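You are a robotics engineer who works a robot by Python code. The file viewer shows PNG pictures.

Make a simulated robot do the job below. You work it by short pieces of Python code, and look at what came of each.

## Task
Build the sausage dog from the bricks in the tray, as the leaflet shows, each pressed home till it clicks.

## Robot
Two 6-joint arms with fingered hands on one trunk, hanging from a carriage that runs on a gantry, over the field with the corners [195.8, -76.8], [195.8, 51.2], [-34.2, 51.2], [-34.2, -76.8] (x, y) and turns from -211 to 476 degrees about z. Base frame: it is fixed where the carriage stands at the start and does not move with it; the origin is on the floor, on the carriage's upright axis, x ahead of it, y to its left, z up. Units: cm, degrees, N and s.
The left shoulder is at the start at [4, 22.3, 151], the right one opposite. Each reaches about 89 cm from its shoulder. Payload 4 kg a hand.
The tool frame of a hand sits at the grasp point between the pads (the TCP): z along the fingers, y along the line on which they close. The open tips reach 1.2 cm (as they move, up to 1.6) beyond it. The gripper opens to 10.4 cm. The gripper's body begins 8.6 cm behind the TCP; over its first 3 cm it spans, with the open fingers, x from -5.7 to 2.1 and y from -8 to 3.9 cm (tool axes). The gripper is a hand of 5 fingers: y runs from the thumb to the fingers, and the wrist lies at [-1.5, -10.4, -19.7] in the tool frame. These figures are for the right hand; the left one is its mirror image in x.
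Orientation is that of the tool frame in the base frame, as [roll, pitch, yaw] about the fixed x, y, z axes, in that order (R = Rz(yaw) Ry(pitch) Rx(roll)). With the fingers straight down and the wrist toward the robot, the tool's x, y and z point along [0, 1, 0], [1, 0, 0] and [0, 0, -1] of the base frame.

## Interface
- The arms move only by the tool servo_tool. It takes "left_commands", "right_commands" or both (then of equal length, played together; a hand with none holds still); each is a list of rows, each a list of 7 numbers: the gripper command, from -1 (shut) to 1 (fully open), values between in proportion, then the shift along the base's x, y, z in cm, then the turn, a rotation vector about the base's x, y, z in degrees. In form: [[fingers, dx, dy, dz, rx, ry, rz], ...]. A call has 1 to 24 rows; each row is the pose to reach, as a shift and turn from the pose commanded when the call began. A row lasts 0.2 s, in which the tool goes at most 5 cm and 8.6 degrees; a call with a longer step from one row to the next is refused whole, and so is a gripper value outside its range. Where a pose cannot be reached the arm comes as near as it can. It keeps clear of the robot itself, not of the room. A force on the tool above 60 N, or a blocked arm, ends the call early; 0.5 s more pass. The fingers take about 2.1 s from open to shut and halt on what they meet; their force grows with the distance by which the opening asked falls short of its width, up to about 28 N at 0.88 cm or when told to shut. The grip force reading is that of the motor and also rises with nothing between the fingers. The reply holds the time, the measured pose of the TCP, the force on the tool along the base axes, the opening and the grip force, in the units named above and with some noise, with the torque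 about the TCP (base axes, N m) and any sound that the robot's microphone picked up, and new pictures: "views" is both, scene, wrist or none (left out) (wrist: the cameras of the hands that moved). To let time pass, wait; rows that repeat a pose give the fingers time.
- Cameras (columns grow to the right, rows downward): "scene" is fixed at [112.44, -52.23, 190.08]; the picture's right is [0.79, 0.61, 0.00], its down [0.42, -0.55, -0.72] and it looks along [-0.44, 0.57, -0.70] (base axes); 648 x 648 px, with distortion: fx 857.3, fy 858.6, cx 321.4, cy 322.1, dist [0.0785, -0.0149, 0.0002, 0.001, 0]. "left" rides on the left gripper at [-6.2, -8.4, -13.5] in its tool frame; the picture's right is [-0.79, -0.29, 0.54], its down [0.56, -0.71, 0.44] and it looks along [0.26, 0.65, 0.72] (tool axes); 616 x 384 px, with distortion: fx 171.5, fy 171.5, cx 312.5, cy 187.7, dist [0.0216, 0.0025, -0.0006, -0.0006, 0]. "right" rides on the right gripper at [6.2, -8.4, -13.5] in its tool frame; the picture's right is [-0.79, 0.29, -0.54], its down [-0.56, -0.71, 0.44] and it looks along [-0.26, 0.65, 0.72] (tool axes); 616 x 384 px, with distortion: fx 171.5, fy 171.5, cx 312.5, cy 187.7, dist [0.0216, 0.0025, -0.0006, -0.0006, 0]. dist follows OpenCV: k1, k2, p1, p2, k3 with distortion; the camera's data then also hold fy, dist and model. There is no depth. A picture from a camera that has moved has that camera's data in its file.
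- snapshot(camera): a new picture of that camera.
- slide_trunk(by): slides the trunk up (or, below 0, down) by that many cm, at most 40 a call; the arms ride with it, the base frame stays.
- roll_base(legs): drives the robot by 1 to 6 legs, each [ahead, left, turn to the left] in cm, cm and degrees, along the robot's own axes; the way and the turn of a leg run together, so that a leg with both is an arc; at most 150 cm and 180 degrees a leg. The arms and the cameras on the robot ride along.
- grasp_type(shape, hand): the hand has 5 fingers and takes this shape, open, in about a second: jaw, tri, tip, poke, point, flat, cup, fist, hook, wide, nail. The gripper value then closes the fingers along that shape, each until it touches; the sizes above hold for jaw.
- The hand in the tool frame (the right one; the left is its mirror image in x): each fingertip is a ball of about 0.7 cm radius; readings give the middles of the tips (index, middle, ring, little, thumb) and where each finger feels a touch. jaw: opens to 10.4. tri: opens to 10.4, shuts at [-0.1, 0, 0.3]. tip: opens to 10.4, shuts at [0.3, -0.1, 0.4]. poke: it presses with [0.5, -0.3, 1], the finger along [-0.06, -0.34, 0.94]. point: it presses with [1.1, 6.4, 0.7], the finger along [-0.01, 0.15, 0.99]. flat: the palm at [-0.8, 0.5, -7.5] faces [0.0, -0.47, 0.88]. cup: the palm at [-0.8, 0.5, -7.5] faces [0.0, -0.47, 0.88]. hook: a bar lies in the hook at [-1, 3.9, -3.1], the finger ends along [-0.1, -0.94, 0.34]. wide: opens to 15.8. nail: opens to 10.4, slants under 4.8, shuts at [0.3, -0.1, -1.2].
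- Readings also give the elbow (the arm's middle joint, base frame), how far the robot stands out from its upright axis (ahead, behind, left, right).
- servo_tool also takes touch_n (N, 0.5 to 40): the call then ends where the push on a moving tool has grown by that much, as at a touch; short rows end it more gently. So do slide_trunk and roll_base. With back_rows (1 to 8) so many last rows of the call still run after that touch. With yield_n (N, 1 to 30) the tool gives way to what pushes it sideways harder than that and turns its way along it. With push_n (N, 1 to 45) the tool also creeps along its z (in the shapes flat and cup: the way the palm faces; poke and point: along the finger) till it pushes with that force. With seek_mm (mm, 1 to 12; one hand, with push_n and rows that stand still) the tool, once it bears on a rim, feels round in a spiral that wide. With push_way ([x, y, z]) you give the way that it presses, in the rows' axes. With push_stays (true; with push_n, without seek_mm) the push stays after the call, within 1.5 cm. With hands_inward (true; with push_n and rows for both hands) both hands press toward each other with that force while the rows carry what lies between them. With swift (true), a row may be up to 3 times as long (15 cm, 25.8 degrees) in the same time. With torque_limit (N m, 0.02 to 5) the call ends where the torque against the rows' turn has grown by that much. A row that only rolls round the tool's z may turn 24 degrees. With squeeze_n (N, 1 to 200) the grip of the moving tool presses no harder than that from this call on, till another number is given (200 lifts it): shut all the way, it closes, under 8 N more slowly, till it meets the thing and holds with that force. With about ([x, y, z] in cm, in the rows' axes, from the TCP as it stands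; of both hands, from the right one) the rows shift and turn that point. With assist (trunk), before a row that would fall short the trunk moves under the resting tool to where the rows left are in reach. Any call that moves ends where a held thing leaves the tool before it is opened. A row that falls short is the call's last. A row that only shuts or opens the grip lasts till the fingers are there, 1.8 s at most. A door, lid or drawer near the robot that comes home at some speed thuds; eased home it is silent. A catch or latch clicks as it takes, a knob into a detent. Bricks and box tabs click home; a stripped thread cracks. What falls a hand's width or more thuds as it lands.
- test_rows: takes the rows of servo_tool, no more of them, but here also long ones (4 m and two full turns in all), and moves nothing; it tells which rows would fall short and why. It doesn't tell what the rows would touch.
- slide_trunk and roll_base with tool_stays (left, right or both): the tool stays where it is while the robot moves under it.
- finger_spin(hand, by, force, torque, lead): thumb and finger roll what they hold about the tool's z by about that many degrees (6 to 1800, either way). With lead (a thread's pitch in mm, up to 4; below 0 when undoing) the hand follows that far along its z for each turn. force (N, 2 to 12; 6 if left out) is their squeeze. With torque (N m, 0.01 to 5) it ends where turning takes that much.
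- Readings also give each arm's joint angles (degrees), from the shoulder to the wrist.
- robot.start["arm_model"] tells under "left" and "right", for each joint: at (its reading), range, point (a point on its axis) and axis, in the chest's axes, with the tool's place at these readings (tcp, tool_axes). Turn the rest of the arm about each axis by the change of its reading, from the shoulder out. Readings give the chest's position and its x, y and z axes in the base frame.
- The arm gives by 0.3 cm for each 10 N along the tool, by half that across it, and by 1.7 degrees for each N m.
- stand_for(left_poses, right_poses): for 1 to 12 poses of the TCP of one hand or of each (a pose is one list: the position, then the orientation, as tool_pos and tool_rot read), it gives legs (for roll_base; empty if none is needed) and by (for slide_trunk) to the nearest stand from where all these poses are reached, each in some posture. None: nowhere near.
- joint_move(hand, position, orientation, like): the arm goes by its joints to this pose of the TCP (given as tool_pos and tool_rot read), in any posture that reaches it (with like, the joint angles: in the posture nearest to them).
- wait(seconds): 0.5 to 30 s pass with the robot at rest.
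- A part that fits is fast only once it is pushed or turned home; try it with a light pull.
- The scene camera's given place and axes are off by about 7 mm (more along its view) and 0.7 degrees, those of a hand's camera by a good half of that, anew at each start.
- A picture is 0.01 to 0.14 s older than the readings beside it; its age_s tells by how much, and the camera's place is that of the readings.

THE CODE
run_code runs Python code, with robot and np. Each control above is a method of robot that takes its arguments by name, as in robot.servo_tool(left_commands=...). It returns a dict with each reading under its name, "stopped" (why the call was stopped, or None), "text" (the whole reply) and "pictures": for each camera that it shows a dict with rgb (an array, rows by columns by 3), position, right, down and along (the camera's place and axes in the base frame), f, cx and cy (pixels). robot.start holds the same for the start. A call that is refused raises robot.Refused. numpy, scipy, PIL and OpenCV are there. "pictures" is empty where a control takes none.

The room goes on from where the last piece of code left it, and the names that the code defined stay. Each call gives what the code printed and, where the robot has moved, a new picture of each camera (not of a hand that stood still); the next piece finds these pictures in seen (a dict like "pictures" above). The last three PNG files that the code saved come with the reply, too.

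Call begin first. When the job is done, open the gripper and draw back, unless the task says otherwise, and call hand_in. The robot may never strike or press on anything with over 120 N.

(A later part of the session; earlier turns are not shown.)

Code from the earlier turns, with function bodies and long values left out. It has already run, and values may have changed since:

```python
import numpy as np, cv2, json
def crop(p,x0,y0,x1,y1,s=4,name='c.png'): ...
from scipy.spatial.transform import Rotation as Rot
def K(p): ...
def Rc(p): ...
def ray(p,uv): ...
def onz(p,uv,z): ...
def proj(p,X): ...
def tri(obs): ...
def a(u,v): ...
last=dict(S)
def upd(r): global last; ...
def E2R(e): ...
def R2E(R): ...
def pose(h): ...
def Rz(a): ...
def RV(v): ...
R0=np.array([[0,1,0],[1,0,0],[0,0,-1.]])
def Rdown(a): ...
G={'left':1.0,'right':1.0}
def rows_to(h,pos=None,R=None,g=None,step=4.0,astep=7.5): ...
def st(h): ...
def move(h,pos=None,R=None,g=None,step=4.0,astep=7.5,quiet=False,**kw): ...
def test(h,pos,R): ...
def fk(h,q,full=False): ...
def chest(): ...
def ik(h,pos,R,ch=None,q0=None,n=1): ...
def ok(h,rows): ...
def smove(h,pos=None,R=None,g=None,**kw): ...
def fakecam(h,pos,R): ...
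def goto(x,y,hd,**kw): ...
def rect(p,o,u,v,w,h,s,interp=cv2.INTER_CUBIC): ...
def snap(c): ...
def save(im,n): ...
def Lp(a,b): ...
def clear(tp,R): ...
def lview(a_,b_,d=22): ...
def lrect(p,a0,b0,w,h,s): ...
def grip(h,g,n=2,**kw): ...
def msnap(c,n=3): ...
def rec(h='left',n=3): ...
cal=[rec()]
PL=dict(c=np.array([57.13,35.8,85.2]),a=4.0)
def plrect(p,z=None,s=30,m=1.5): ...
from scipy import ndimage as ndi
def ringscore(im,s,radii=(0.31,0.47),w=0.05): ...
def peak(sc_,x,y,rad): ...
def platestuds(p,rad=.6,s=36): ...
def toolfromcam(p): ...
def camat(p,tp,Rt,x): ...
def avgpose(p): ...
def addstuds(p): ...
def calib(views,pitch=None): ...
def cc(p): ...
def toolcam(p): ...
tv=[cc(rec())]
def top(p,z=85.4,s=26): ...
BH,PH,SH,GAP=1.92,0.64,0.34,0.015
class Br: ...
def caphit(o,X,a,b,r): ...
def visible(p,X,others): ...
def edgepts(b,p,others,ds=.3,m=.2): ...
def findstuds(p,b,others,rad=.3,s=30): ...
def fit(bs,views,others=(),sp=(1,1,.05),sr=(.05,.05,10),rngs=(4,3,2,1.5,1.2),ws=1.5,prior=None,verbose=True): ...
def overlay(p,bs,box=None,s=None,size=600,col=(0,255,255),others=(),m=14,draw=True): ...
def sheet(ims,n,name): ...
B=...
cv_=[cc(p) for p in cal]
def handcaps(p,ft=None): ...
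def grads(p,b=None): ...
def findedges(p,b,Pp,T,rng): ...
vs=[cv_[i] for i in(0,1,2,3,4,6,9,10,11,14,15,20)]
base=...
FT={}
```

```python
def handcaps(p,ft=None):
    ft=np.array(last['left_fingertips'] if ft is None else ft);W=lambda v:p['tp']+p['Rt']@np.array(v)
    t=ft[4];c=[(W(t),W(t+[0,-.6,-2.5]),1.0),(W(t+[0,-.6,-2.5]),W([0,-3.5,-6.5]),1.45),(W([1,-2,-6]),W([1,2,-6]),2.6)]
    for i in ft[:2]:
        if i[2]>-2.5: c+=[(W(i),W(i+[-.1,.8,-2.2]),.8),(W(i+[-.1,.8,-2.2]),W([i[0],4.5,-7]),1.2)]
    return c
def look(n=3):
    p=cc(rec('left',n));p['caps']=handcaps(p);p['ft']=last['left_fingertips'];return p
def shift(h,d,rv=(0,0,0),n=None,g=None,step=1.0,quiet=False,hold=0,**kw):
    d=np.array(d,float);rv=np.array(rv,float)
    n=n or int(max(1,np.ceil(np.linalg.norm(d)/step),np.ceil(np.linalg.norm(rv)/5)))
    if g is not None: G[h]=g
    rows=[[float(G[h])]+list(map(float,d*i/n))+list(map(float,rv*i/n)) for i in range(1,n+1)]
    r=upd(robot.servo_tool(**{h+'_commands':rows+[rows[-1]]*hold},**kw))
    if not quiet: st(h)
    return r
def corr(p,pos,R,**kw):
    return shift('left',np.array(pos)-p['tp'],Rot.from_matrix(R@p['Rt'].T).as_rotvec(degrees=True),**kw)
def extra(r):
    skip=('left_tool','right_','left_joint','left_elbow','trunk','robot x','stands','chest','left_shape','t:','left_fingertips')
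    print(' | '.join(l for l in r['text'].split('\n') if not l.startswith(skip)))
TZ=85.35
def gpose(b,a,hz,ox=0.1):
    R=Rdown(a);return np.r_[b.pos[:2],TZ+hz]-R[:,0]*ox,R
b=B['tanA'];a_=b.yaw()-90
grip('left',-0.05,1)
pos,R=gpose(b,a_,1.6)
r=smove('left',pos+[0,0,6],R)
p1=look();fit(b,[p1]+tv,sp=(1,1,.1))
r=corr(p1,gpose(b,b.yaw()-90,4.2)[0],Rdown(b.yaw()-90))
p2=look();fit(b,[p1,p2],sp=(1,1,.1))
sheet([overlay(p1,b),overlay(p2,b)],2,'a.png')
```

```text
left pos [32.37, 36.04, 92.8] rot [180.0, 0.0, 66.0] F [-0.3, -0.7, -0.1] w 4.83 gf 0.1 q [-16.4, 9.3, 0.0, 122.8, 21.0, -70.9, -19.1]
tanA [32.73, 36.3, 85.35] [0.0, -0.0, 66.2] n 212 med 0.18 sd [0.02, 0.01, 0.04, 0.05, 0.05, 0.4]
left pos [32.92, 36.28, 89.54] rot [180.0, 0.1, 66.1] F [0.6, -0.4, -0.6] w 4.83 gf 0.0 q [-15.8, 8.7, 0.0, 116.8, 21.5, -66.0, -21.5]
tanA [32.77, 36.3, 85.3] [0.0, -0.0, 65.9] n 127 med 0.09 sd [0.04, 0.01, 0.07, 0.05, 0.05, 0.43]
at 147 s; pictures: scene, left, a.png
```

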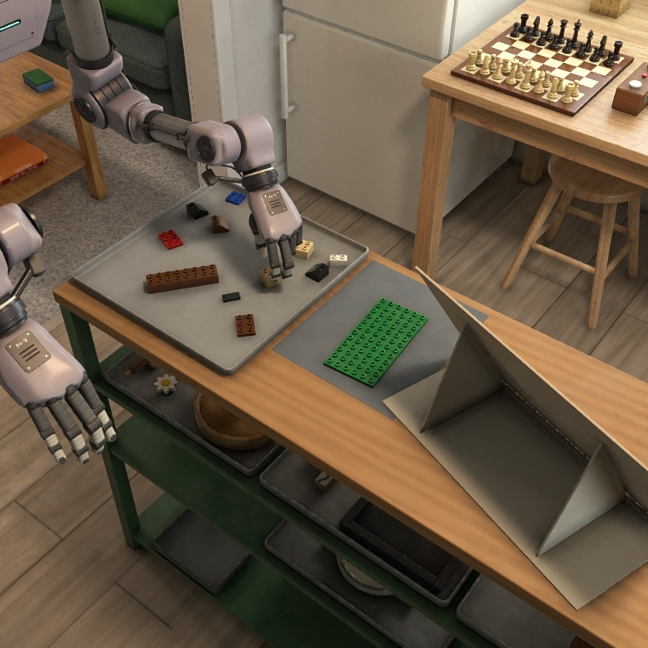

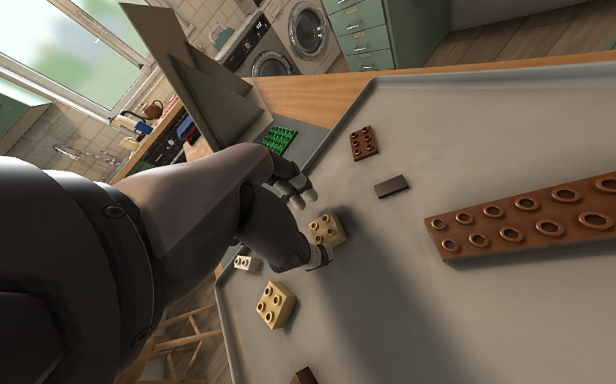

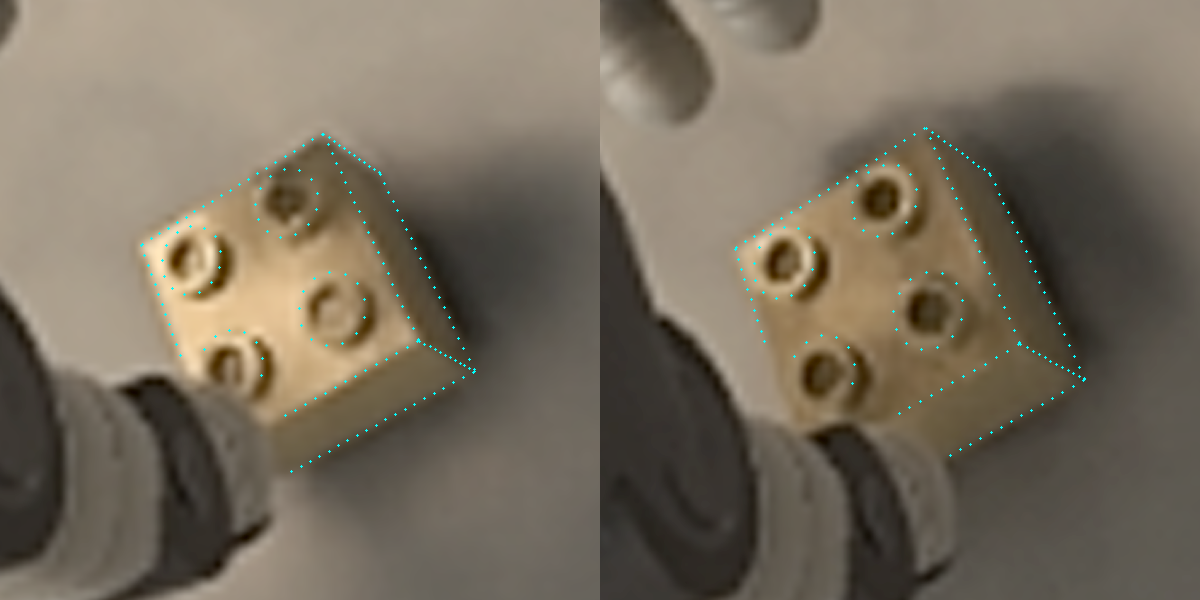

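```python
pos,R=gpose(b,b.yaw()-90,2.0)
r=corr(p2,pos,R)
p3=look();b3=b.copy();fit(b3,[p3],sp=(1,1,.05));print(p3['tp'])
r=shift('left',[0,0,-1.4],n=14,touch_n=2.5);extra(r);print(last['left_fingertips'])
p4=look();b4=b.copy();fit(b4,[p4],sp=(1,1,.05));print(p4['tp'],last['left_ft_force'])
sheet([overlay(p3,b3),overlay(p4,b4)],2,'a.png')
```

```text
left pos [32.73, 36.15, 87.55] rot [179.9, -0.3, 66.1] F [0.1, -0.1, -0.3] w 4.83 gf 0.0 q [-16.0, 7.6, 0.0, 113.2, 21.2, -62.3, -23.6]
tanA [32.76, 36.27, 85.3] [0.0, -0.0, 65.8] n 53 med 0.15 sd [0.04, 0.01, 0.05, 0.05, 0.05, 0.73]
[32.71233999 36.13997384 87.49414209]
STOPPED: stopped in row 10 (left hand): the force on the tool changed by as much as was asked; the commanded pose now lies on the row's line, as far along as the tool got
left pos [32.79, 36.19, 86.67] rot [180.0, -0.3, 66.1] F [0.6, -1.0, 0.4] w 4.86 gf 0.1 q [-15.9, 7.4, 0.0, 111.8, 21.2, -61.1, -24.2]
left_ft_force: [0.6, -1.0, 0.4] | left_ft_torque: [0.01, 0.04, 0.0] | left_gripper_width: 4.86 | left_grip_force: 0.1 | left_touch: [-, -, -, -, [-0.36, -3.72, 1.27]] | left joints allow a turn about the tool's z of: [90.0, -50.0] | stops so far: 2 | stopped in row 10 (left hand): the force on the tool changed by as much as was asked; the commanded pose now lies on the row's line, as far along as the tool got
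[[-0.8, 3.23, 0.41], [1.02, 3.22, 0.37], [2.67, -0.71, -5.57], [4.11, -0.98, -6.19], [-0.01, -3.29, 0.34]]
tanA [32.72, 36.25, 85.3] [0.0, -0.0, 66.1] n 47 med 0.11 sd [0.04, 0.02, 0.05, 0.05, 0.05, 0.8]
[32.67958592 36.08258455 86.61986911] [-0.8, 0.2, -0.1]
at 152 s; pictures: scene, left, a.png
```

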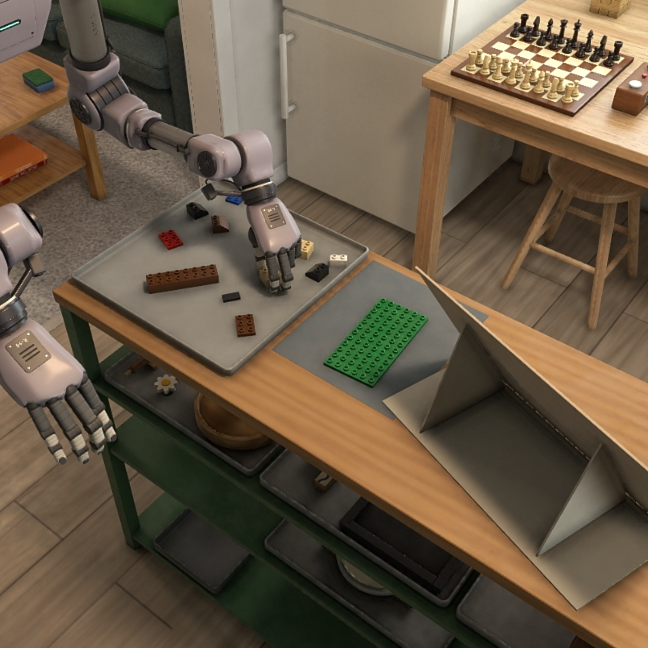

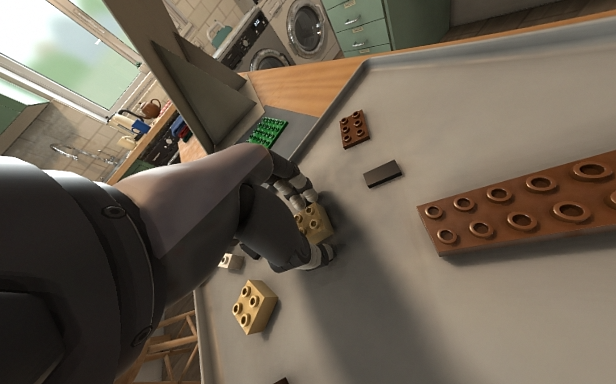

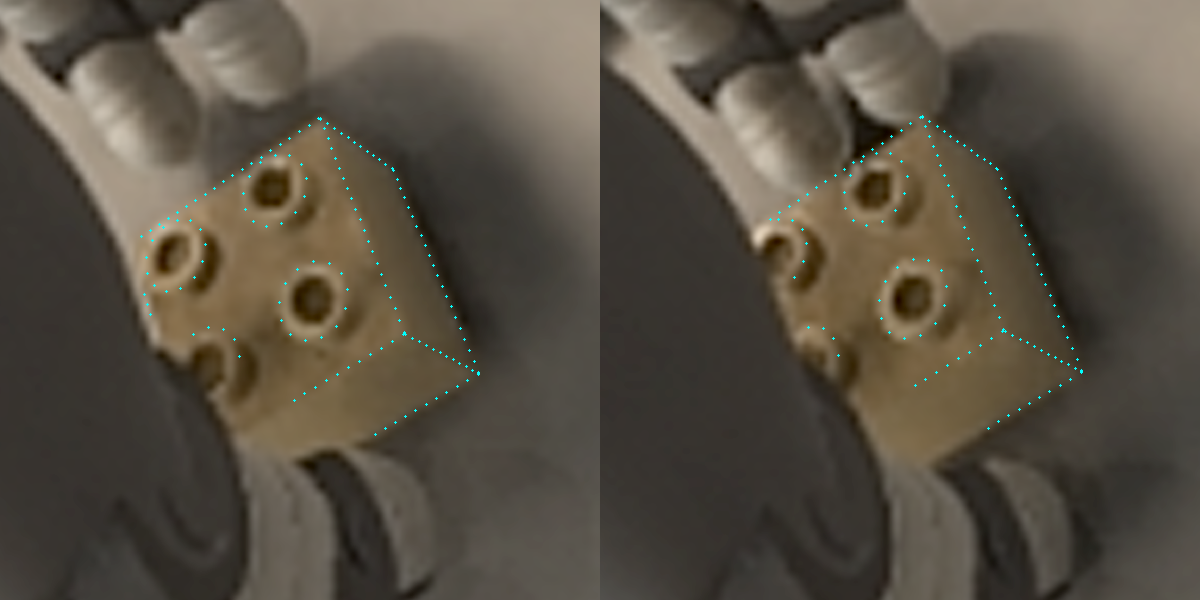

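```python
pos,R=gpose(b4,b4.yaw()-90,1.72)
r=corr(p4,pos,R)
p5=look();b5=b4.copy();fit(b5,[p5],sp=(1,1,.05))
def inhand(b,p):
    h=b.copy();h.pos=p['Rt'].T@(b.pos-p['tp']);h.R=p['Rt'].T@b.R;return h
def toworld(h,p):
    b=h.copy();b.pos=p['tp']+p['Rt']@h.pos;b.R=p['Rt']@h.R;return b
def hs(h):
    e=Rot.from_matrix(R0@h.R).as_euler('zyx',degrees=True);return f'in hand {h.pos.round(2).tolist()} yaw {e[0]:.1f} tilt about tool x {e[1]:.1f} about tool y {e[2]:.1f}'
print(hs(inhand(b5,p5)))
r=grip('left',-1,2,squeeze_n=25);extra(r);print(last['left_fingertips'])
p6=look();b6=b5.copy();fit(b6,[p6],sp=(.3,.3,.05),sr=(1.5,1.5,5));print(hs(inhand(b6,p6)))
r=shift('left',[0,0,5],step=.8);extra(r)
p7=look();b7=toworld(inhand(b6,p6),p7);fit(b7,[p7],sp=(.3,.3,.05),sr=(1.5,1.5,5));print(hs(inhand(b7,p7)))
sheet([overlay(p6,b6),overlay(p7,b7)],2,'a.png')
```

```text
left pos [32.68, 36.11, 87.17] rot [-179.8, 0.1, 66.1] F [-0.4, -0.1, -0.1] w 4.9 gf 0.1 q [-15.9, 7.9, 0.0, 112.6, 21.7, -62.1, -23.5]
tanA [32.77, 36.2, 85.3] [0.0, -0.0, 65.9] n 47 med 0.08 sd [0.04, 0.01, 0.05, 0.05, 0.05, 0.82]
in hand [0.13, 0.1, 1.85] yaw 89.8 tilt about tool x -0.1 about tool y 0.1
left_ft_force: [0.6, 0.0, -0.3] | left_mean force: [0.01, 0.03, 0.11] | left_ft_torque: [-0.01, 0.0, -0.01] | left_gripper_width: 2.44 | left_grip_force: 25.1 | left_touch: [[-0.69, 1.62, 0.47], [1.02, 1.43, 0.4], -, -, [-0.01, -1.65, 0.27]] | left joints allow a turn about the tool's z of: [90.0, -50.0] | stops so far: 2
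[[-0.66, 2.03, 0.41], [0.96, 2.0, 0.44], [2.76, -0.54, -6.31], [4.25, -0.97, -6.7], [0.04, -2.09, 0.31]]
tanA [32.79, 36.24, 85.3] [0.3, -0.3, 66.8] n 30 med 0.09 sd [0.07, 0.03, 0.05, 0.94, 1.15, 0.99]
in hand [0.18, 0.1, 1.85] yaw 90.6 tilt about tool x 0.2 about tool y 0.4
left pos [32.72, 36.29, 92.08] rot [-179.8, 0.1, 66.1] F [0.4, -0.5, -0.2] w 2.43 gf 25.2 q [-15.9, 9.6, 0.0, 121.4, 21.5, -70.0, -19.2]
left_ft_force: [0.4, -0.5, -0.2] | left_ft_torque: [0.04, -0.01, 0.01] | left_gripper_width: 2.43 | left_grip_force: 25.2 | left_touch: [[-0.66, 1.57, 0.4], [0.96, 1.51, 0.36], -, -, [0.01, -1.65, 0.3]] | left joints allow a turn about the tool's z of: [80.0, -40.0] | stops so far: 2
tanA [32.89, 36.39, 90.36] [0.5, -0.7, 66.6] n 38 med 0.08 sd [0.05, 0.02, 0.05, 0.78, 1.07, 0.67]
in hand [0.17, 0.1, 1.84] yaw 90.5 tilt about tool x 0.4 about tool y 0.7
at 158 s; pictures: scene, left, a.png
```

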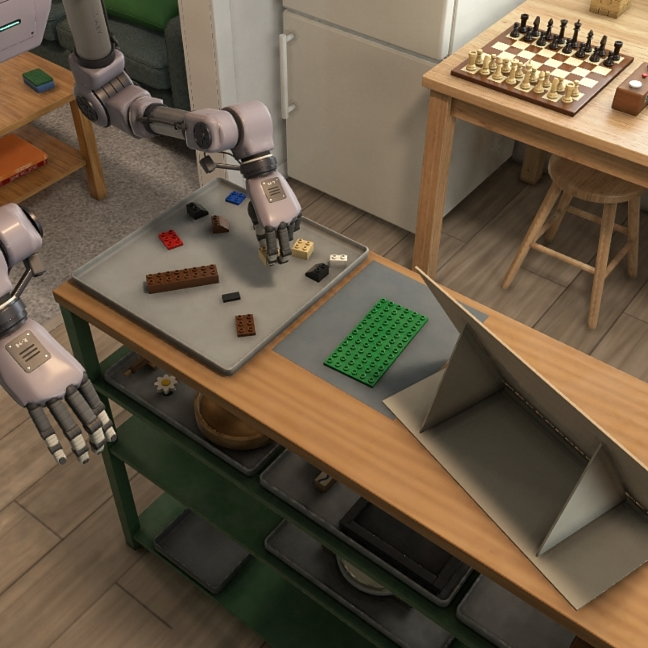

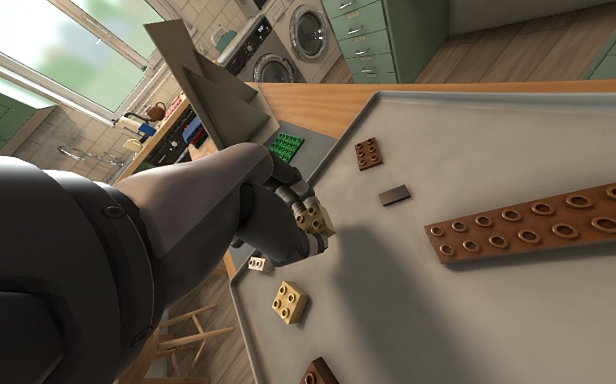

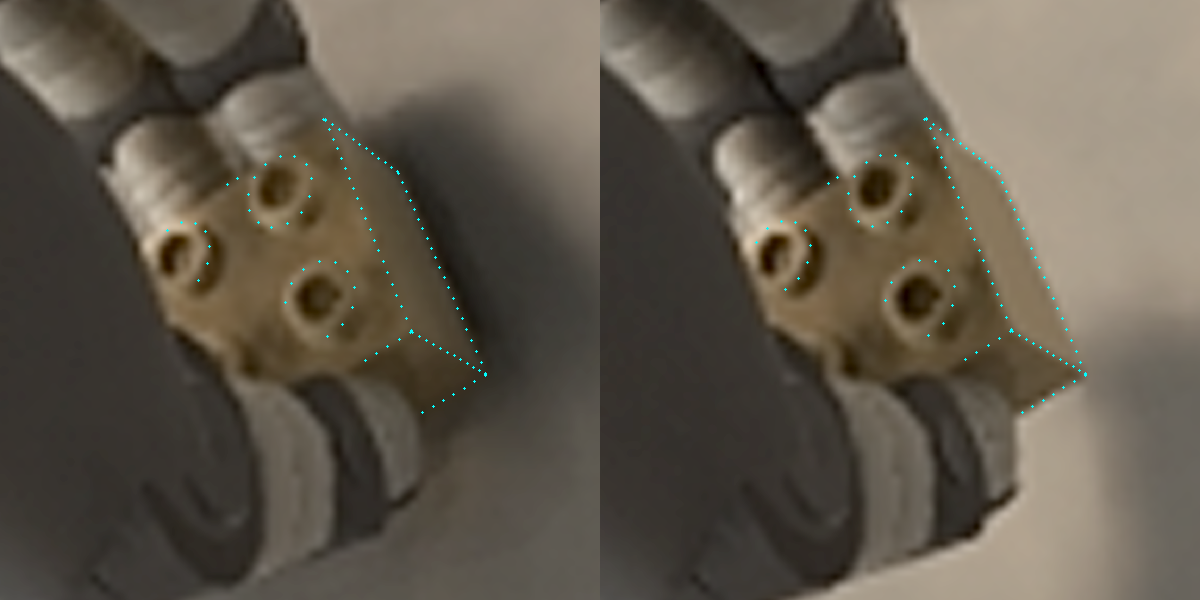

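```python
def target(name):
    col,row,z,a={'tanA':(7.5,2.5,0,0),'tanB':(2.5,2.5,0,0),'body':(4.5,2.5,BH,0),'tail':(1.5,2.5,2*BH,0),'blue':(4.5,2.5,2*BH,0),'red':(8,2.5,2*BH,0),
     'head':(8.5,2.5,2*BH+PH,0),'ear1':(7.5,3.5,3*BH+PH,90),'ear2':(7.5,1.5,3*BH+PH,-90),'white':(9,2.5,3*BH+PH,90),'tile':(10,2.5,3*BH+PH,90),'top':(8,2.5,4*BH+PH,0)}[name]
    t=B[name].copy();t.pos=base.W([(col-5.5)*1.6,(row-2.5)*1.6,base.h+z])[0];t.R=base.R@Rz(a);return t
placed=[]
def world(): return [base]+[target(n) for n in placed]
def sym(t,Rb):
    n=1 if t.kind=='slope' else (4 if t.nx==t.ny else 2)
    return min([t.R@Rz(360/n*k) for k in range(n)],key=lambda R:np.linalg.norm(Rot.from_matrix(R@Rb.T).as_rotvec()))
def toolfor(h,t,dz,a=None,level=True):
    Rb=(Rdown(a) if a is not None else pose('left')[1])@h.R
    Rt=sym(t,Rb)@h.R.T
    if level: Rt=Rdown(np.degrees(np.arctan2(Rt[1,1],Rt[0,1])))
    return t.pos+[0,0,dz]-Rt@h.pos,Rt
def measure(h,refit=True,sr=(1,1,3),sz=.04):
    p=look();hb=toworld(h,p)
    fit(world(),[p],others=[hb],sp=(.3,.3,.08),sr=(.1,.1,1),rngs=(3,2,1.2))
    if refit: fit(hb,[p],sp=(.2,.2,sz),sr=sr,rngs=(2,1.5,1.2))
    h2=inhand(hb,p);t=target(h.name)
    e=base.R.T@(hb.pos-t.pos);er=Rot.from_matrix(base.R.T@hb.R@sym(t,hb.R).T@base.R).as_rotvec(degrees=True)
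    print(hs(h2),'| off target (col,row,z)',e.round(2),'rot',er.round(1))
    return p,hb,h2
def show(p,hb,name='a.png',m=30):
    uv=proj(p,hb.W(hb.V));c=(uv.min(0)+uv.max(0))/2;w=int((uv.max(0)-uv.min(0)).max()+2*m);box=(int(c[0]-w/2),int(c[1]-w/2),w)
    sheet([overlay(p,[hb]+world(),box=box,size=640),overlay(p,[hb],box=box,size=640,draw=False)],2,name)
H=inhand(b7,p7)
pos,R=toolfor(H,target('tanA'),5,a=4.5);r=smove('left',pos,R)
pos,R=toolfor(H,target('tanA'),1.5);r=smove('left',pos,R)
p,hb,h2=measure(H)
pos,R=toolfor(H,target('tanA'),0.9);r=corr(p,pos,R)
p,hb,h2=measure(H);show(p,hb)
```

```text
left pos [56.66, 38.56, 92.43] rot [179.9, 0.2, 93.8] F [-1.0, -0.6, -1.1] w 2.43 gf 24.3 q [23.3, 1.2, 0.0, 73.7, -1.1, -60.0, 4.1]
left pos [56.58, 38.55, 88.73] rot [179.5, -0.1, 94.2] F [0.5, 0.4, -0.6] w 2.42 gf 25.5 q [23.0, 1.1, 0.0, 67.2, -2.0, -52.9, 4.8]
base [56.96, 35.65, 84.85] [-0.0, -0.0, 94.5] n 236 med 0.22 sd [0.01, 0.01, 0.02, 0.09, 0.09, 0.08]
tanA [56.65, 38.85, 87.0] [0.0, -0.6, 94.8] n 32 med 0.08 sd [0.05, 0.03, 0.04, 0.68, 0.87, 0.86]
in hand [0.17, 0.09, 1.84] yaw 90.6 tilt about tool x 0.5 about tool y 0.5 | off target (col,row,z) [0.02 0.05 1.51] rot [ 0.1 -0.5  0.3]
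left pos [56.66, 38.71, 88.42] rot [-179.7, -0.3, 94.1] F [0.1, -0.3, 0.1] w 2.42 gf 25.1 q [23.8, 1.1, 0.0, 65.4, -2.0, -52.6, 4.6]
base [56.94, 35.66, 84.83] [-0.1, -0.1, 94.4] n 240 med 0.23 sd [0.01, 0.01, 0.02, 0.09, 0.09, 0.07]
tanA [56.66, 38.93, 86.51] [0.9, -0.8, 94.6] n 32 med 0.11 sd [0.04, 0.03, 0.04, 0.71, 0.87, 0.88]
in hand [0.18, 0.07, 1.84] yaw 90.6 tilt about tool x 0.6 about tool y 0.5 | off target (col,row,z) [0.09 0.02 1.03] rot [ 0.9 -0.7  0.2]
at 161 s; pictures: scene, left, a.png
```

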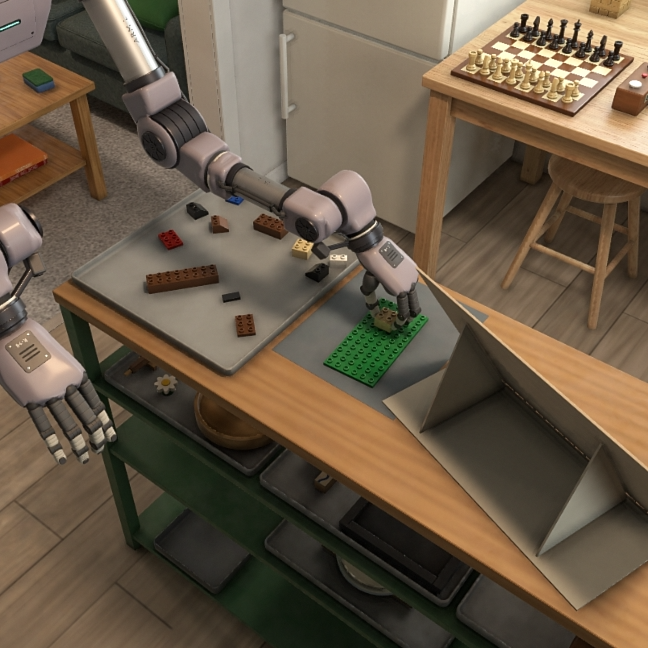

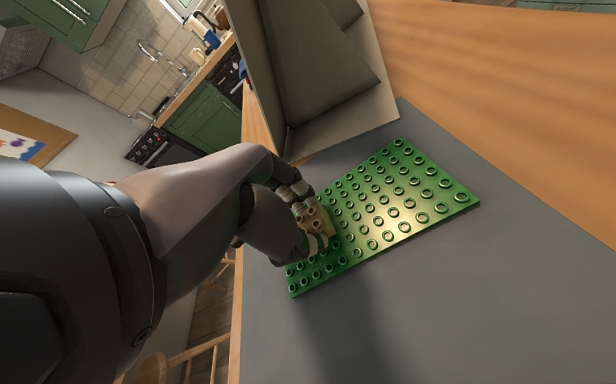

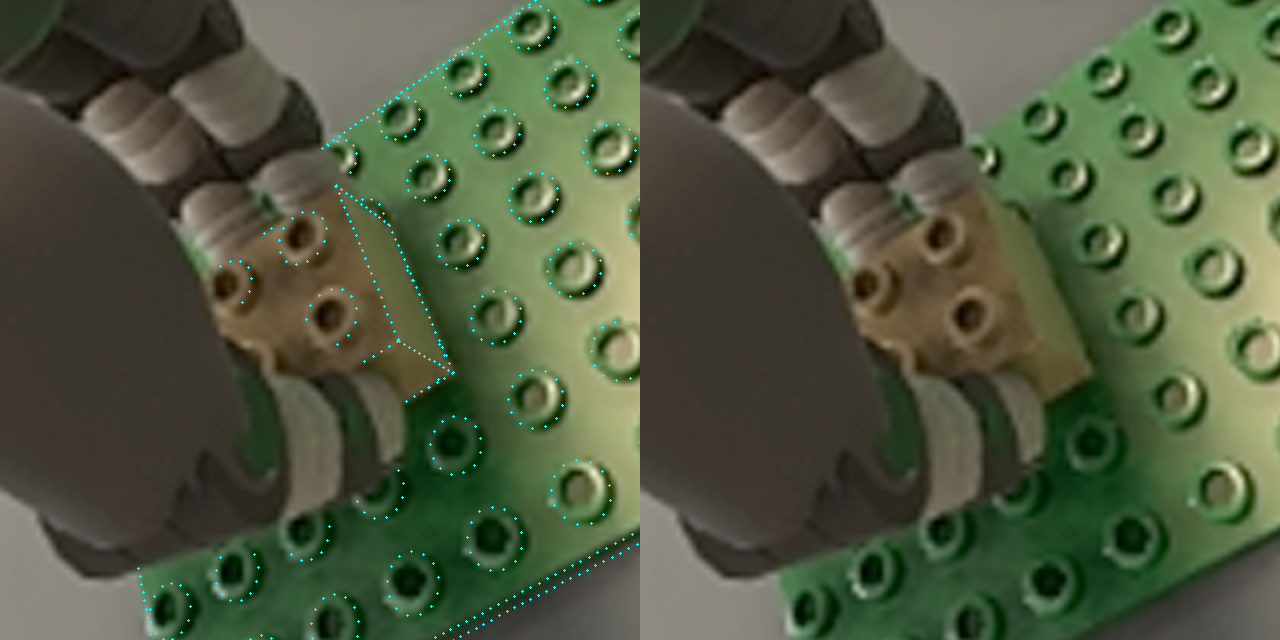

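```python
pos,R=toolfor(H,target('tanA'),0.7);r=corr(p,pos,R)
p,hb,h2=measure(H)
r=shift('left',[0,0,-.9],n=9,touch_n=3);extra(r)
p,hb,h2=measure(H);print(last['left_ft_force']);show(p,hb)
```

```text
left pos [56.56, 38.71, 87.94] rot [-180.0, 0.3, 93.6] F [1.2, 0.2, 0.1] w 2.42 gf 24.6 q [23.5, 1.2, 0.0, 65.2, -1.0, -51.7, 3.9]
base [56.89, 35.69, 84.81] [-0.1, -0.1, 94.4] n 233 med 0.25 sd [0.01, 0.01, 0.02, 0.09, 0.09, 0.08]
tanA [56.54, 38.87, 86.07] [0.6, -0.3, 94.2] n 31 med 0.1 sd [0.04, 0.03, 0.04, 0.78, 0.88, 0.94]
in hand [0.18, 0.07, 1.84] yaw 90.7 tilt about tool x 0.6 about tool y 0.5 | off target (col,row,z) [0.   0.1  0.61] rot [ 0.7 -0.2 -0.2]
STOPPED: stopped in row 6 (left hand): the force on the tool changed by as much as was asked; the commanded pose now lies on the row's line, as far along as the tool got
left pos [56.61, 38.7, 87.64] rot [-180.0, 0.3, 93.6] F [-1.3, -0.2, 0.4] w 2.27 gf 25.4 q [23.6, 1.3, 0.0, 64.5, -0.9, -51.2, 3.9]
left_ft_force: [-1.3, -0.2, 0.4] | left_ft_torque: [-0.02, 0.01, 0.0] | left_gripper_width: 2.27 | left_grip_force: 25.4 | left_touch: [[-0.68, 1.5, 0.46], [0.92, 1.33, 0.34], -, -, [0.06, -1.74, 0.33]] | left joints allow a turn about the tool's z of: [60.0, -80.0] | stops so far: 2 | stopped in row 6 (left hand): the force on the tool changed by as much as was asked; the commanded pose now lies on the row's line, as far along as the tool got
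base [56.89, 35.72, 84.83] [-0.2, -0.1, 94.5] n 232 med 0.24 sd [0.01, 0.01, 0.02, 0.09, 0.09, 0.08]
tanA [56.49, 38.94, 85.84] [0.3, -0.8, 95.1] n 30 med 0.13 sd [0.04, 0.03, 0.04, 0.86, 0.87, 1.25]
in hand [0.15, -0.02, 1.84] yaw 91.5 tilt about tool x 0.3 about tool y 1.0 | off target (col,row,z) [0.04 0.14 0.37] rot [ 0.4 -0.7  0.6]
[-0.2, -1.4, 0.8]
at 165 s; pictures: scene, left, a.png
```

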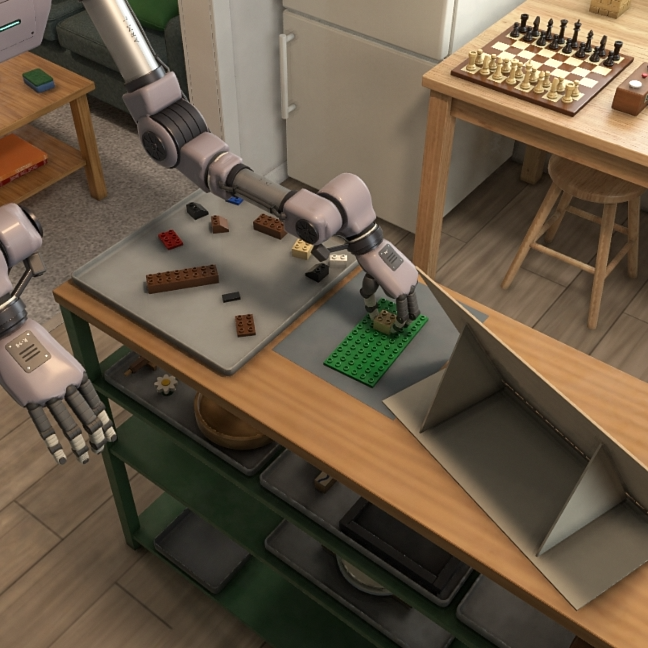

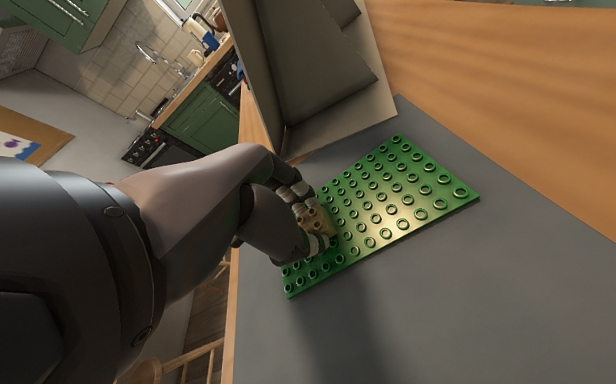

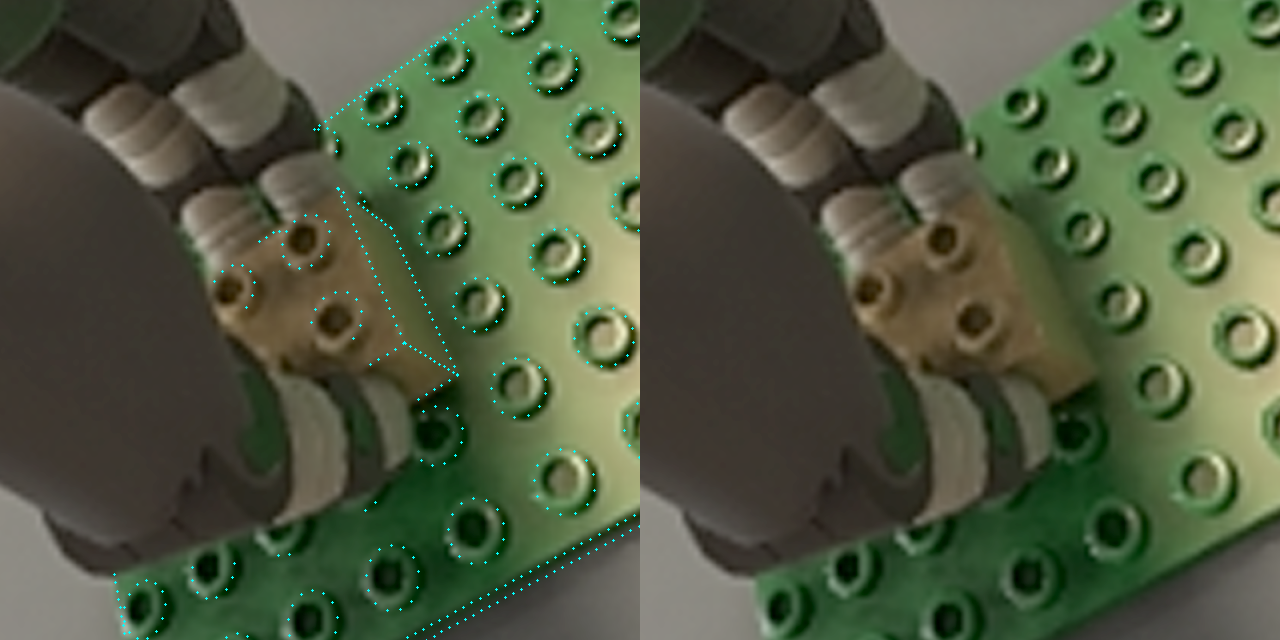

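```python
def push(n,rows=6,**kw):
    r=upd(robot.servo_tool(left_commands=[[float(G['left']),0,0,0,0,0,0]]*rows,push_n=n,**kw));print('push',n,last['left_tool_pos'],last['left_tool_rot']);extra(r);return r
for n in(6,12,18):
    r=push(n)
    if 'click' in r['text'].lower(): break
p,hb,h2=measure(H,sz=.15);print(last['left_ft_force']);show(p,hb)
```

```text
push 6 [56.66, 38.71, 87.6] [179.9, 0.3, 93.6]
left_ft_force: [-1.6, 0.3, 6.1] | left_mean force: [-1.5, 0.19, 5.07] | left_ft_torque: [-0.02, 0.02, 0.03] | left_gripper_width: 2.27 | left_grip_force: 25.0 | left_touch: [[-0.68, 1.44, 0.43], [1.03, 1.37, 0.3], -, -, [0.0, -1.62, 0.26]] | left joints allow a turn about the tool's z of: [60.0, -80.0] | stops so far: 2
push 12 [56.72, 38.78, 87.56] [179.8, 0.2, 93.5]
left_ft_force: [-1.8, -1.6, 9.8] | left_mean force: [-3.13, -1.3, 11.32] | left_ft_torque: [-0.01, -0.01, -0.02] | left_gripper_width: 2.36 | left_grip_force: 25.6 | left_touch: [[-0.74, 1.4, 0.35], [0.97, 1.42, 0.28], -, -, [0.0, -1.71, 0.23]] | left joints allow a turn about the tool's z of: [60.0, -80.0] | stops so far: 2
push 18 [56.8, 38.8, 87.52] [179.7, 0.2, 93.5]
left_ft_force: [-4.6, -1.4, 17.9] | left_mean force: [-5.05, -1.78, 16.98] | left_ft_torque: [-0.01, 0.1, 0.01] | left_gripper_width: 2.44 | left_grip_force: 25.0 | left_touch: [[-0.72, 1.25, 0.32], [1.05, 1.29, 0.31], -, -, [-0.03, -1.77, 0.27]] | left joints allow a turn about the tool's z of: [60.0, -80.0] | stops so far: 2
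base [56.91, 35.71, 84.8] [-0.2, -0.1, 94.4] n 235 med 0.24 sd [0.01, 0.01, 0.02, 0.09, 0.09, 0.07]
tanA [56.69, 39.03, 85.64] [-0.1, -0.5, 93.3] n 30 med 0.12 sd [0.07, 0.05, 0.13, 0.86, 0.85, 1.28]
in hand [0.25, -0.06, 1.83] yaw 89.7 tilt about tool x 0.2 about tool y 0.7 | off target (col,row,z) [ 0.13 -0.03  0.2 ] rot [ 0.  -0.4 -1.2]
[-5.3, -1.2, 18.2]
at 169 s; pictures: scene, a.png
```

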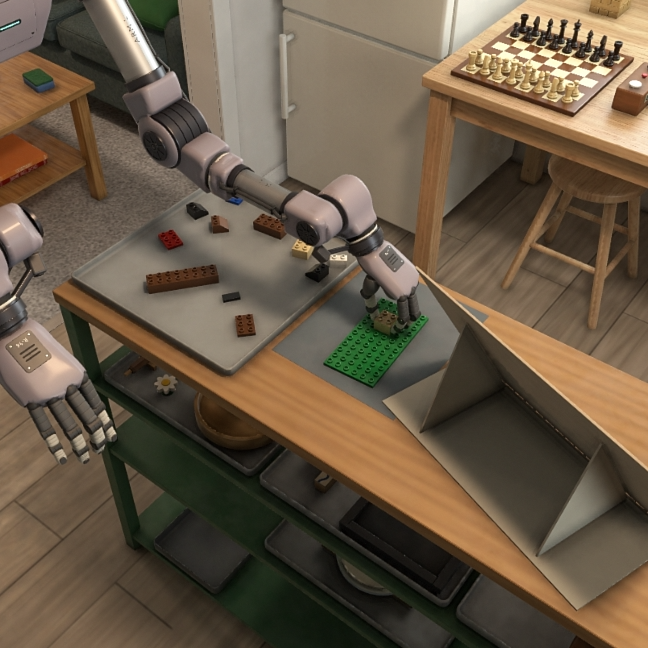

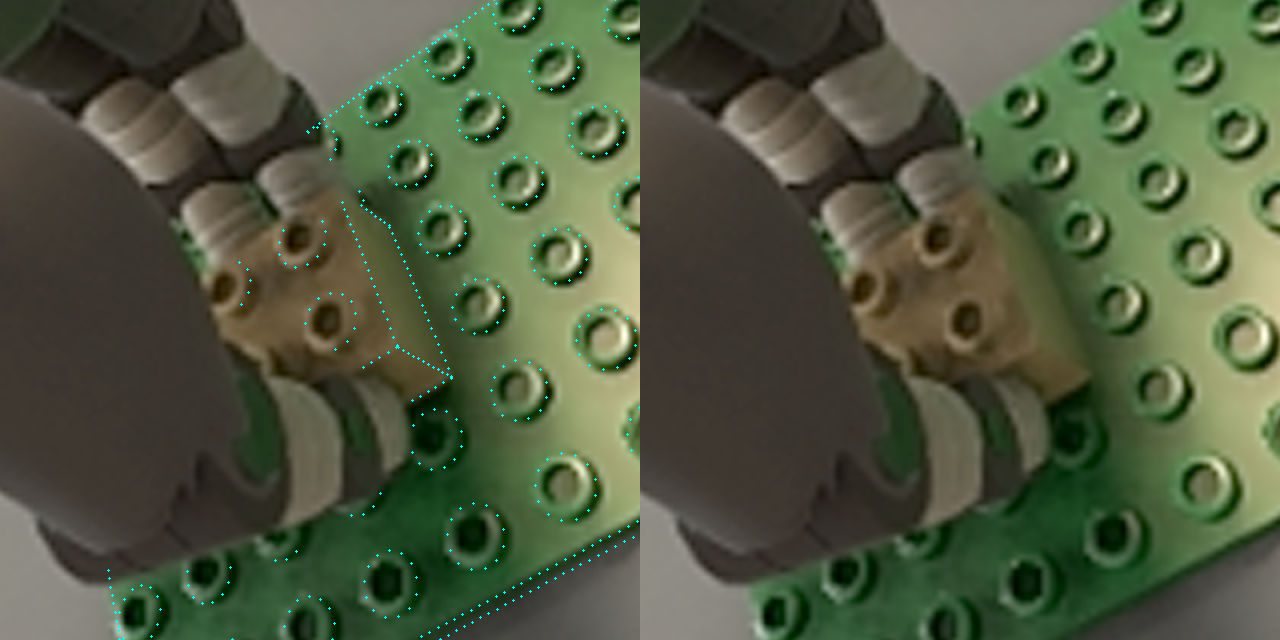

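```python
r=shift('left',[0,0,.7],n=3)
p,hb,h2=measure(H,sz=.05)
r=push(26,seek_mm=3);print(r['text'])
p,hb,h2=measure(H,sz=.15);print(last['left_ft_force']);show(p,hb)
```

```text
left pos [56.65, 38.71, 87.58] rot [179.8, 0.2, 93.5] F [1.3, 0.2, 3.4] w 2.4 gf 25.2 q [23.6, 1.2, 0.0, 64.3, -1.1, -50.8, 4.0]
base [56.93, 35.66, 84.8] [-0.2, -0.1, 94.4] n 233 med 0.24 sd [0.01, 0.01, 0.02, 0.09, 0.09, 0.08]
tanA [56.58, 38.95, 85.73] [-0.2, -0.7, 93.2] n 29 med 0.1 sd [0.04, 0.03, 0.05, 0.86, 0.86, 1.19]
in hand [0.23, -0.04, 1.84] yaw 89.6 tilt about tool x -0.0 about tool y 0.9 | off target (col,row,z) [0.11 0.09 0.28] rot [-0.  -0.6 -1.3]
push 26 [56.86, 38.4, 87.09] [-177.4, 0.9, 94.2]
left_ft_force: [-1.9, 0.0, 23.2] | left_mean force: [-1.1, -0.34, 5.73] | left_ft_torque: [-0.04, -0.21, 0.04] | left_gripper_width: 2.39 | left_grip_force: 24.7 | left_touch: [[-0.57, 1.52, 0.71], [0.99, 1.2, 0.25], -, -, [0.07, -1.9, 0.29]] | left joints allow a turn about the tool's z of: [50.0, -70.0] | the left tool went since the first touch: [0.14, -0.25, -0.4] | stops so far: 2
t: 187.9
left_tool_pos: [56.86, 38.4, 87.09]
left_tool_rot: [-177.4, 0.9, 94.2]
left_ft_force: [-1.9, 0.0, 23.2]
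left_mean force: [-1.1, -0.34, 5.73]
left_ft_torque: [-0.04, -0.21, 0.04]
left_gripper_width: 2.39
left_grip_force: 24.7
left_shape: tri
left_fingertips: [[-0.71, 1.66, 0.29], [0.98, 1.75, 0.28], [2.7, -0.54, -6.5], [4.32, -0.67, -7.13], [-0.06, -2.44, 0.31]]
left_touch: [[-0.57, 1.52, 0.71], [0.99, 1.2, 0.25], -, -, [0.07, -1.9, 0.29]]
left_joint angles: [25.6, 1.1, 0.0, 61.1, -0.6, -52.5, 4.6]
left_elbow: [16.42, 32.8, 111.89]
right_tool_pos: [47.06, -17.0, 108.21]
right_tool_rot: [179.9, 0.2, 90.2]
right_ft_force: [-0.1, -0.4, 0.3]
right_mean force: [-0.03, 0.02, 0.03]
right_ft_torque: [-0.02, 0.0, -0.01]
right_gripper_width: 10.37
right_grip_force: 0.0
right_shape: jaw
right_fingertips: [[1.1, 5.78, 0.31], [-0.98, 5.89, 0.36], [-3.14, 5.87, -0.09], [-5.49, 5.47, -1.74], [0.1, -5.88, 0.17]]
right_joint angles: [16.7, 0.0, 0.0, 115.5, -0.1, -95.2, -0.3]
right_elbow: [11.3, -12.13, 109.33]
left joints allow a turn about the tool's z of: [50.0, -70.0]
the left tool went since the first touch: [0.14, -0.25, -0.4]
trunk travel left (down, up): [-66.8, 13.2]
robot x, y, heading: [-5.36, 10.04, 0.2]
stands out: [67.8, 9.4, 35.1, 33.2]
chest position: [-5.05, 9.95, 141.52]
chest axes: [[1.0, -0.0004, 0.0014], [0.0003, 1.0, 0.0008], [-0.0014, -0.0008, 1.0]]
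stops so far: 2
base [56.73, 35.4, 84.75] [-0.2, -0.1, 94.8] n 239 med 0.23 sd [0.01, 0.01, 0.02, 0.09, 0.09, 0.07]
tanA [56.6, 38.67, 85.23] [2.8, -0.4, 95.1] n 34 med 0.2 sd [0.07, 0.05, 0.13, 0.79, 0.88, 1.02]
in hand [0.24, -0.15, 1.88] yaw 91.0 tilt about tool x 0.3 about tool y 1.2 | off target (col,row,z) [ 0.08 -0.15 -0.16] rot [ 3.  -0.2  0.3]
[-1.6, -0.5, 22.5]
at 188 s; pictures: scene, left, a.png
```

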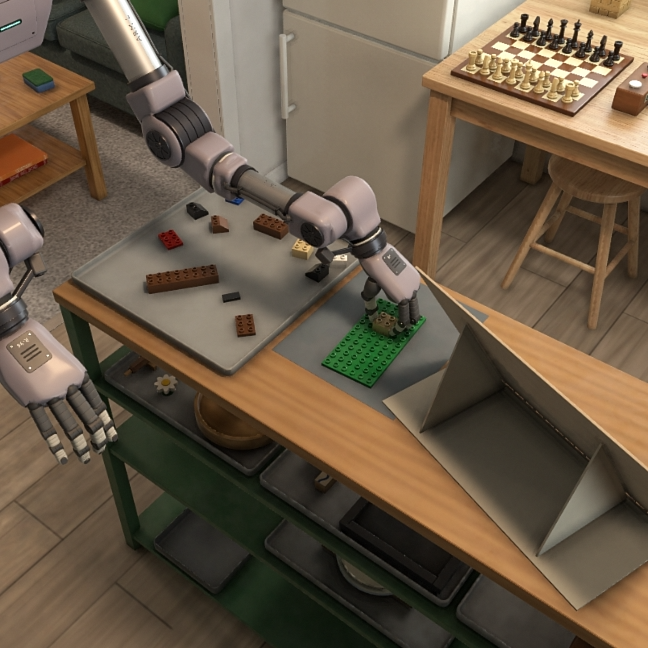

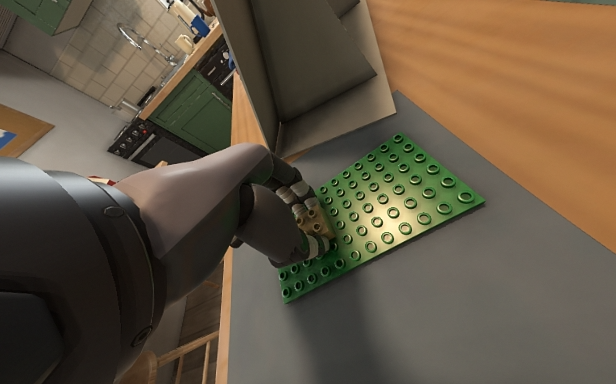

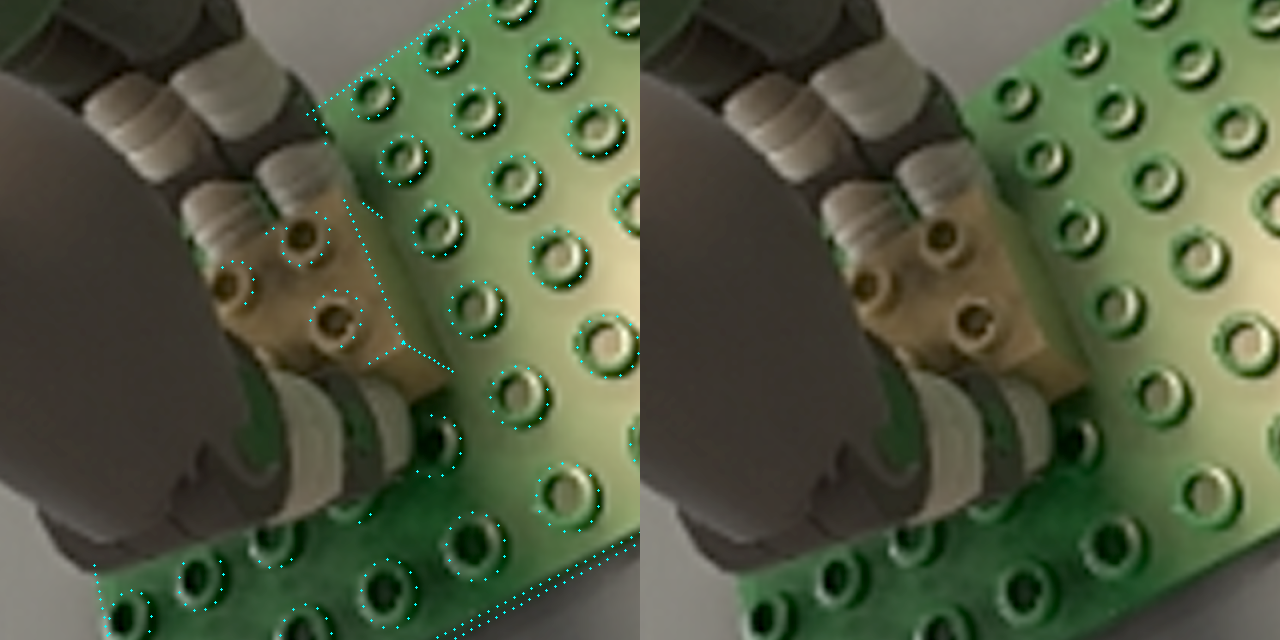

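```python
def Fz(): upd(robot.wait(seconds=.5));return np.array(last['left_ft_force'])
def unload(lim=2.5):
    for i in range(8):
        F=Fz();print('F',F,last['left_tool_pos'])
        if F[2]<lim: break
        r=shift('left',[F[0]*.015,F[1]*.015,min(.6,max(.08,(F[2]-1)*.033))],n=2,quiet=True)
        if 'sound' in r['text'] or 'click' in r['text']: extra(r)
unload()
r=grip('left',-0.1,1);extra(r)
r=shift('left',[0,0,3],n=4)
def check(name,views=None,h=None):
    p=look();views=(views or [])+[p]
    t=target(name);fit([base]+[target(n) for n in placed if n!=name],[p],others=[t],sp=(.3,.3,.08),sr=(.1,.1,1),rngs=(3,2,1.2))
    t=target(name);hb=t.copy();fit(hb,[p],others=[o for o in world() if o.name not in(name,'base')],sp=(.02,.02,.5),sr=(2,2,.3),rngs=(3,2,1.2))
    print(name,'off',(base.R.T@(hb.pos-t.pos)).round(2),'rot',Rot.from_matrix(base.R.T@hb.R@t.R.T@base.R).as_rotvec(degrees=True).round(1))
    return p,hb
p,hb=check('tanA')
r=smove('left',[58,45,90],Rdown(10))
p2,hb2=check('tanA');show(p2,target('tanA'),m=14)
```

```text
F [-2.1 -0.1 22. ] [56.85, 38.4, 87.09]
F [ 2.1  1.  10.4] [56.56, 38.51, 87.15]
F [1.9 0.9 6. ] [56.44, 38.47, 87.27]
F [ 0.8 -0.3  4. ] [56.27, 38.41, 87.15]
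F [-0.2 -0.2  3.6] [56.27, 38.41, 87.15]
F [ 0.7 -1.   2.5] [56.2, 38.34, 87.23]
F [ 0.9 -0.3  1.2] [56.21, 38.34, 87.26]
left_ft_force: [0.9, 0.3, -0.5] | left_mean force: [-0.06, 0.04, 1.02] | left_ft_torque: [0.01, -0.01, 0.02] | left_gripper_width: 4.89 | left_grip_force: 0.0 | left_touch: [-, [1.0, 2.77, 0.99], -, -, -] | left joints allow a turn about the tool's z of: [60.0, -70.0] | stops so far: 2
left pos [56.25, 38.24, 90.33] rot [-176.1, 1.2, 94.5] F [-0.1, -0.5, -0.1] w 4.71 gf 0.1 q [24.9, 1.2, 0.0, 68.5, -0.5, -60.3, 4.8]
base [56.13, 35.29, 84.88] [-0.3, -0.2, 94.3] n 264 med 0.22 sd [0.01, 0.01, 0.02, 0.09, 0.1, 0.07]
tanA [55.89, 38.48, 85.68] [2.0, -0.6, 94.3] n 60 med 0.1 sd [0.02, 0.02, 0.06, 0.69, 0.88, 0.27]
tanA off [-0.   -0.    0.16] rot [ 2.2 -0.4 -0. ]
left pos [57.91, 45.13, 89.98] rot [-179.9, 0.0, 100.1] F [-0.8, 0.0, -0.3] w 4.71 gf 0.1 q [26.8, 7.1, 0.0, 62.6, 1.2, -53.0, 8.6]
base [56.23, 35.31, 84.85] [-0.3, -0.1, 94.4] n 301 med 0.23 sd [0.01, 0.01, 0.02, 0.08, 0.09, 0.05]
tanA [56.01, 38.5, 85.53] [2.0, 0.1, 94.4] n 69 med 0.22 sd [0.02, 0.02, 0.06, 0.69, 0.61, 0.26]
tanA off [-0.   -0.02  0.03] rot [2.3 0.2 0. ]
at 201 s; pictures: scene, left, a.png
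```

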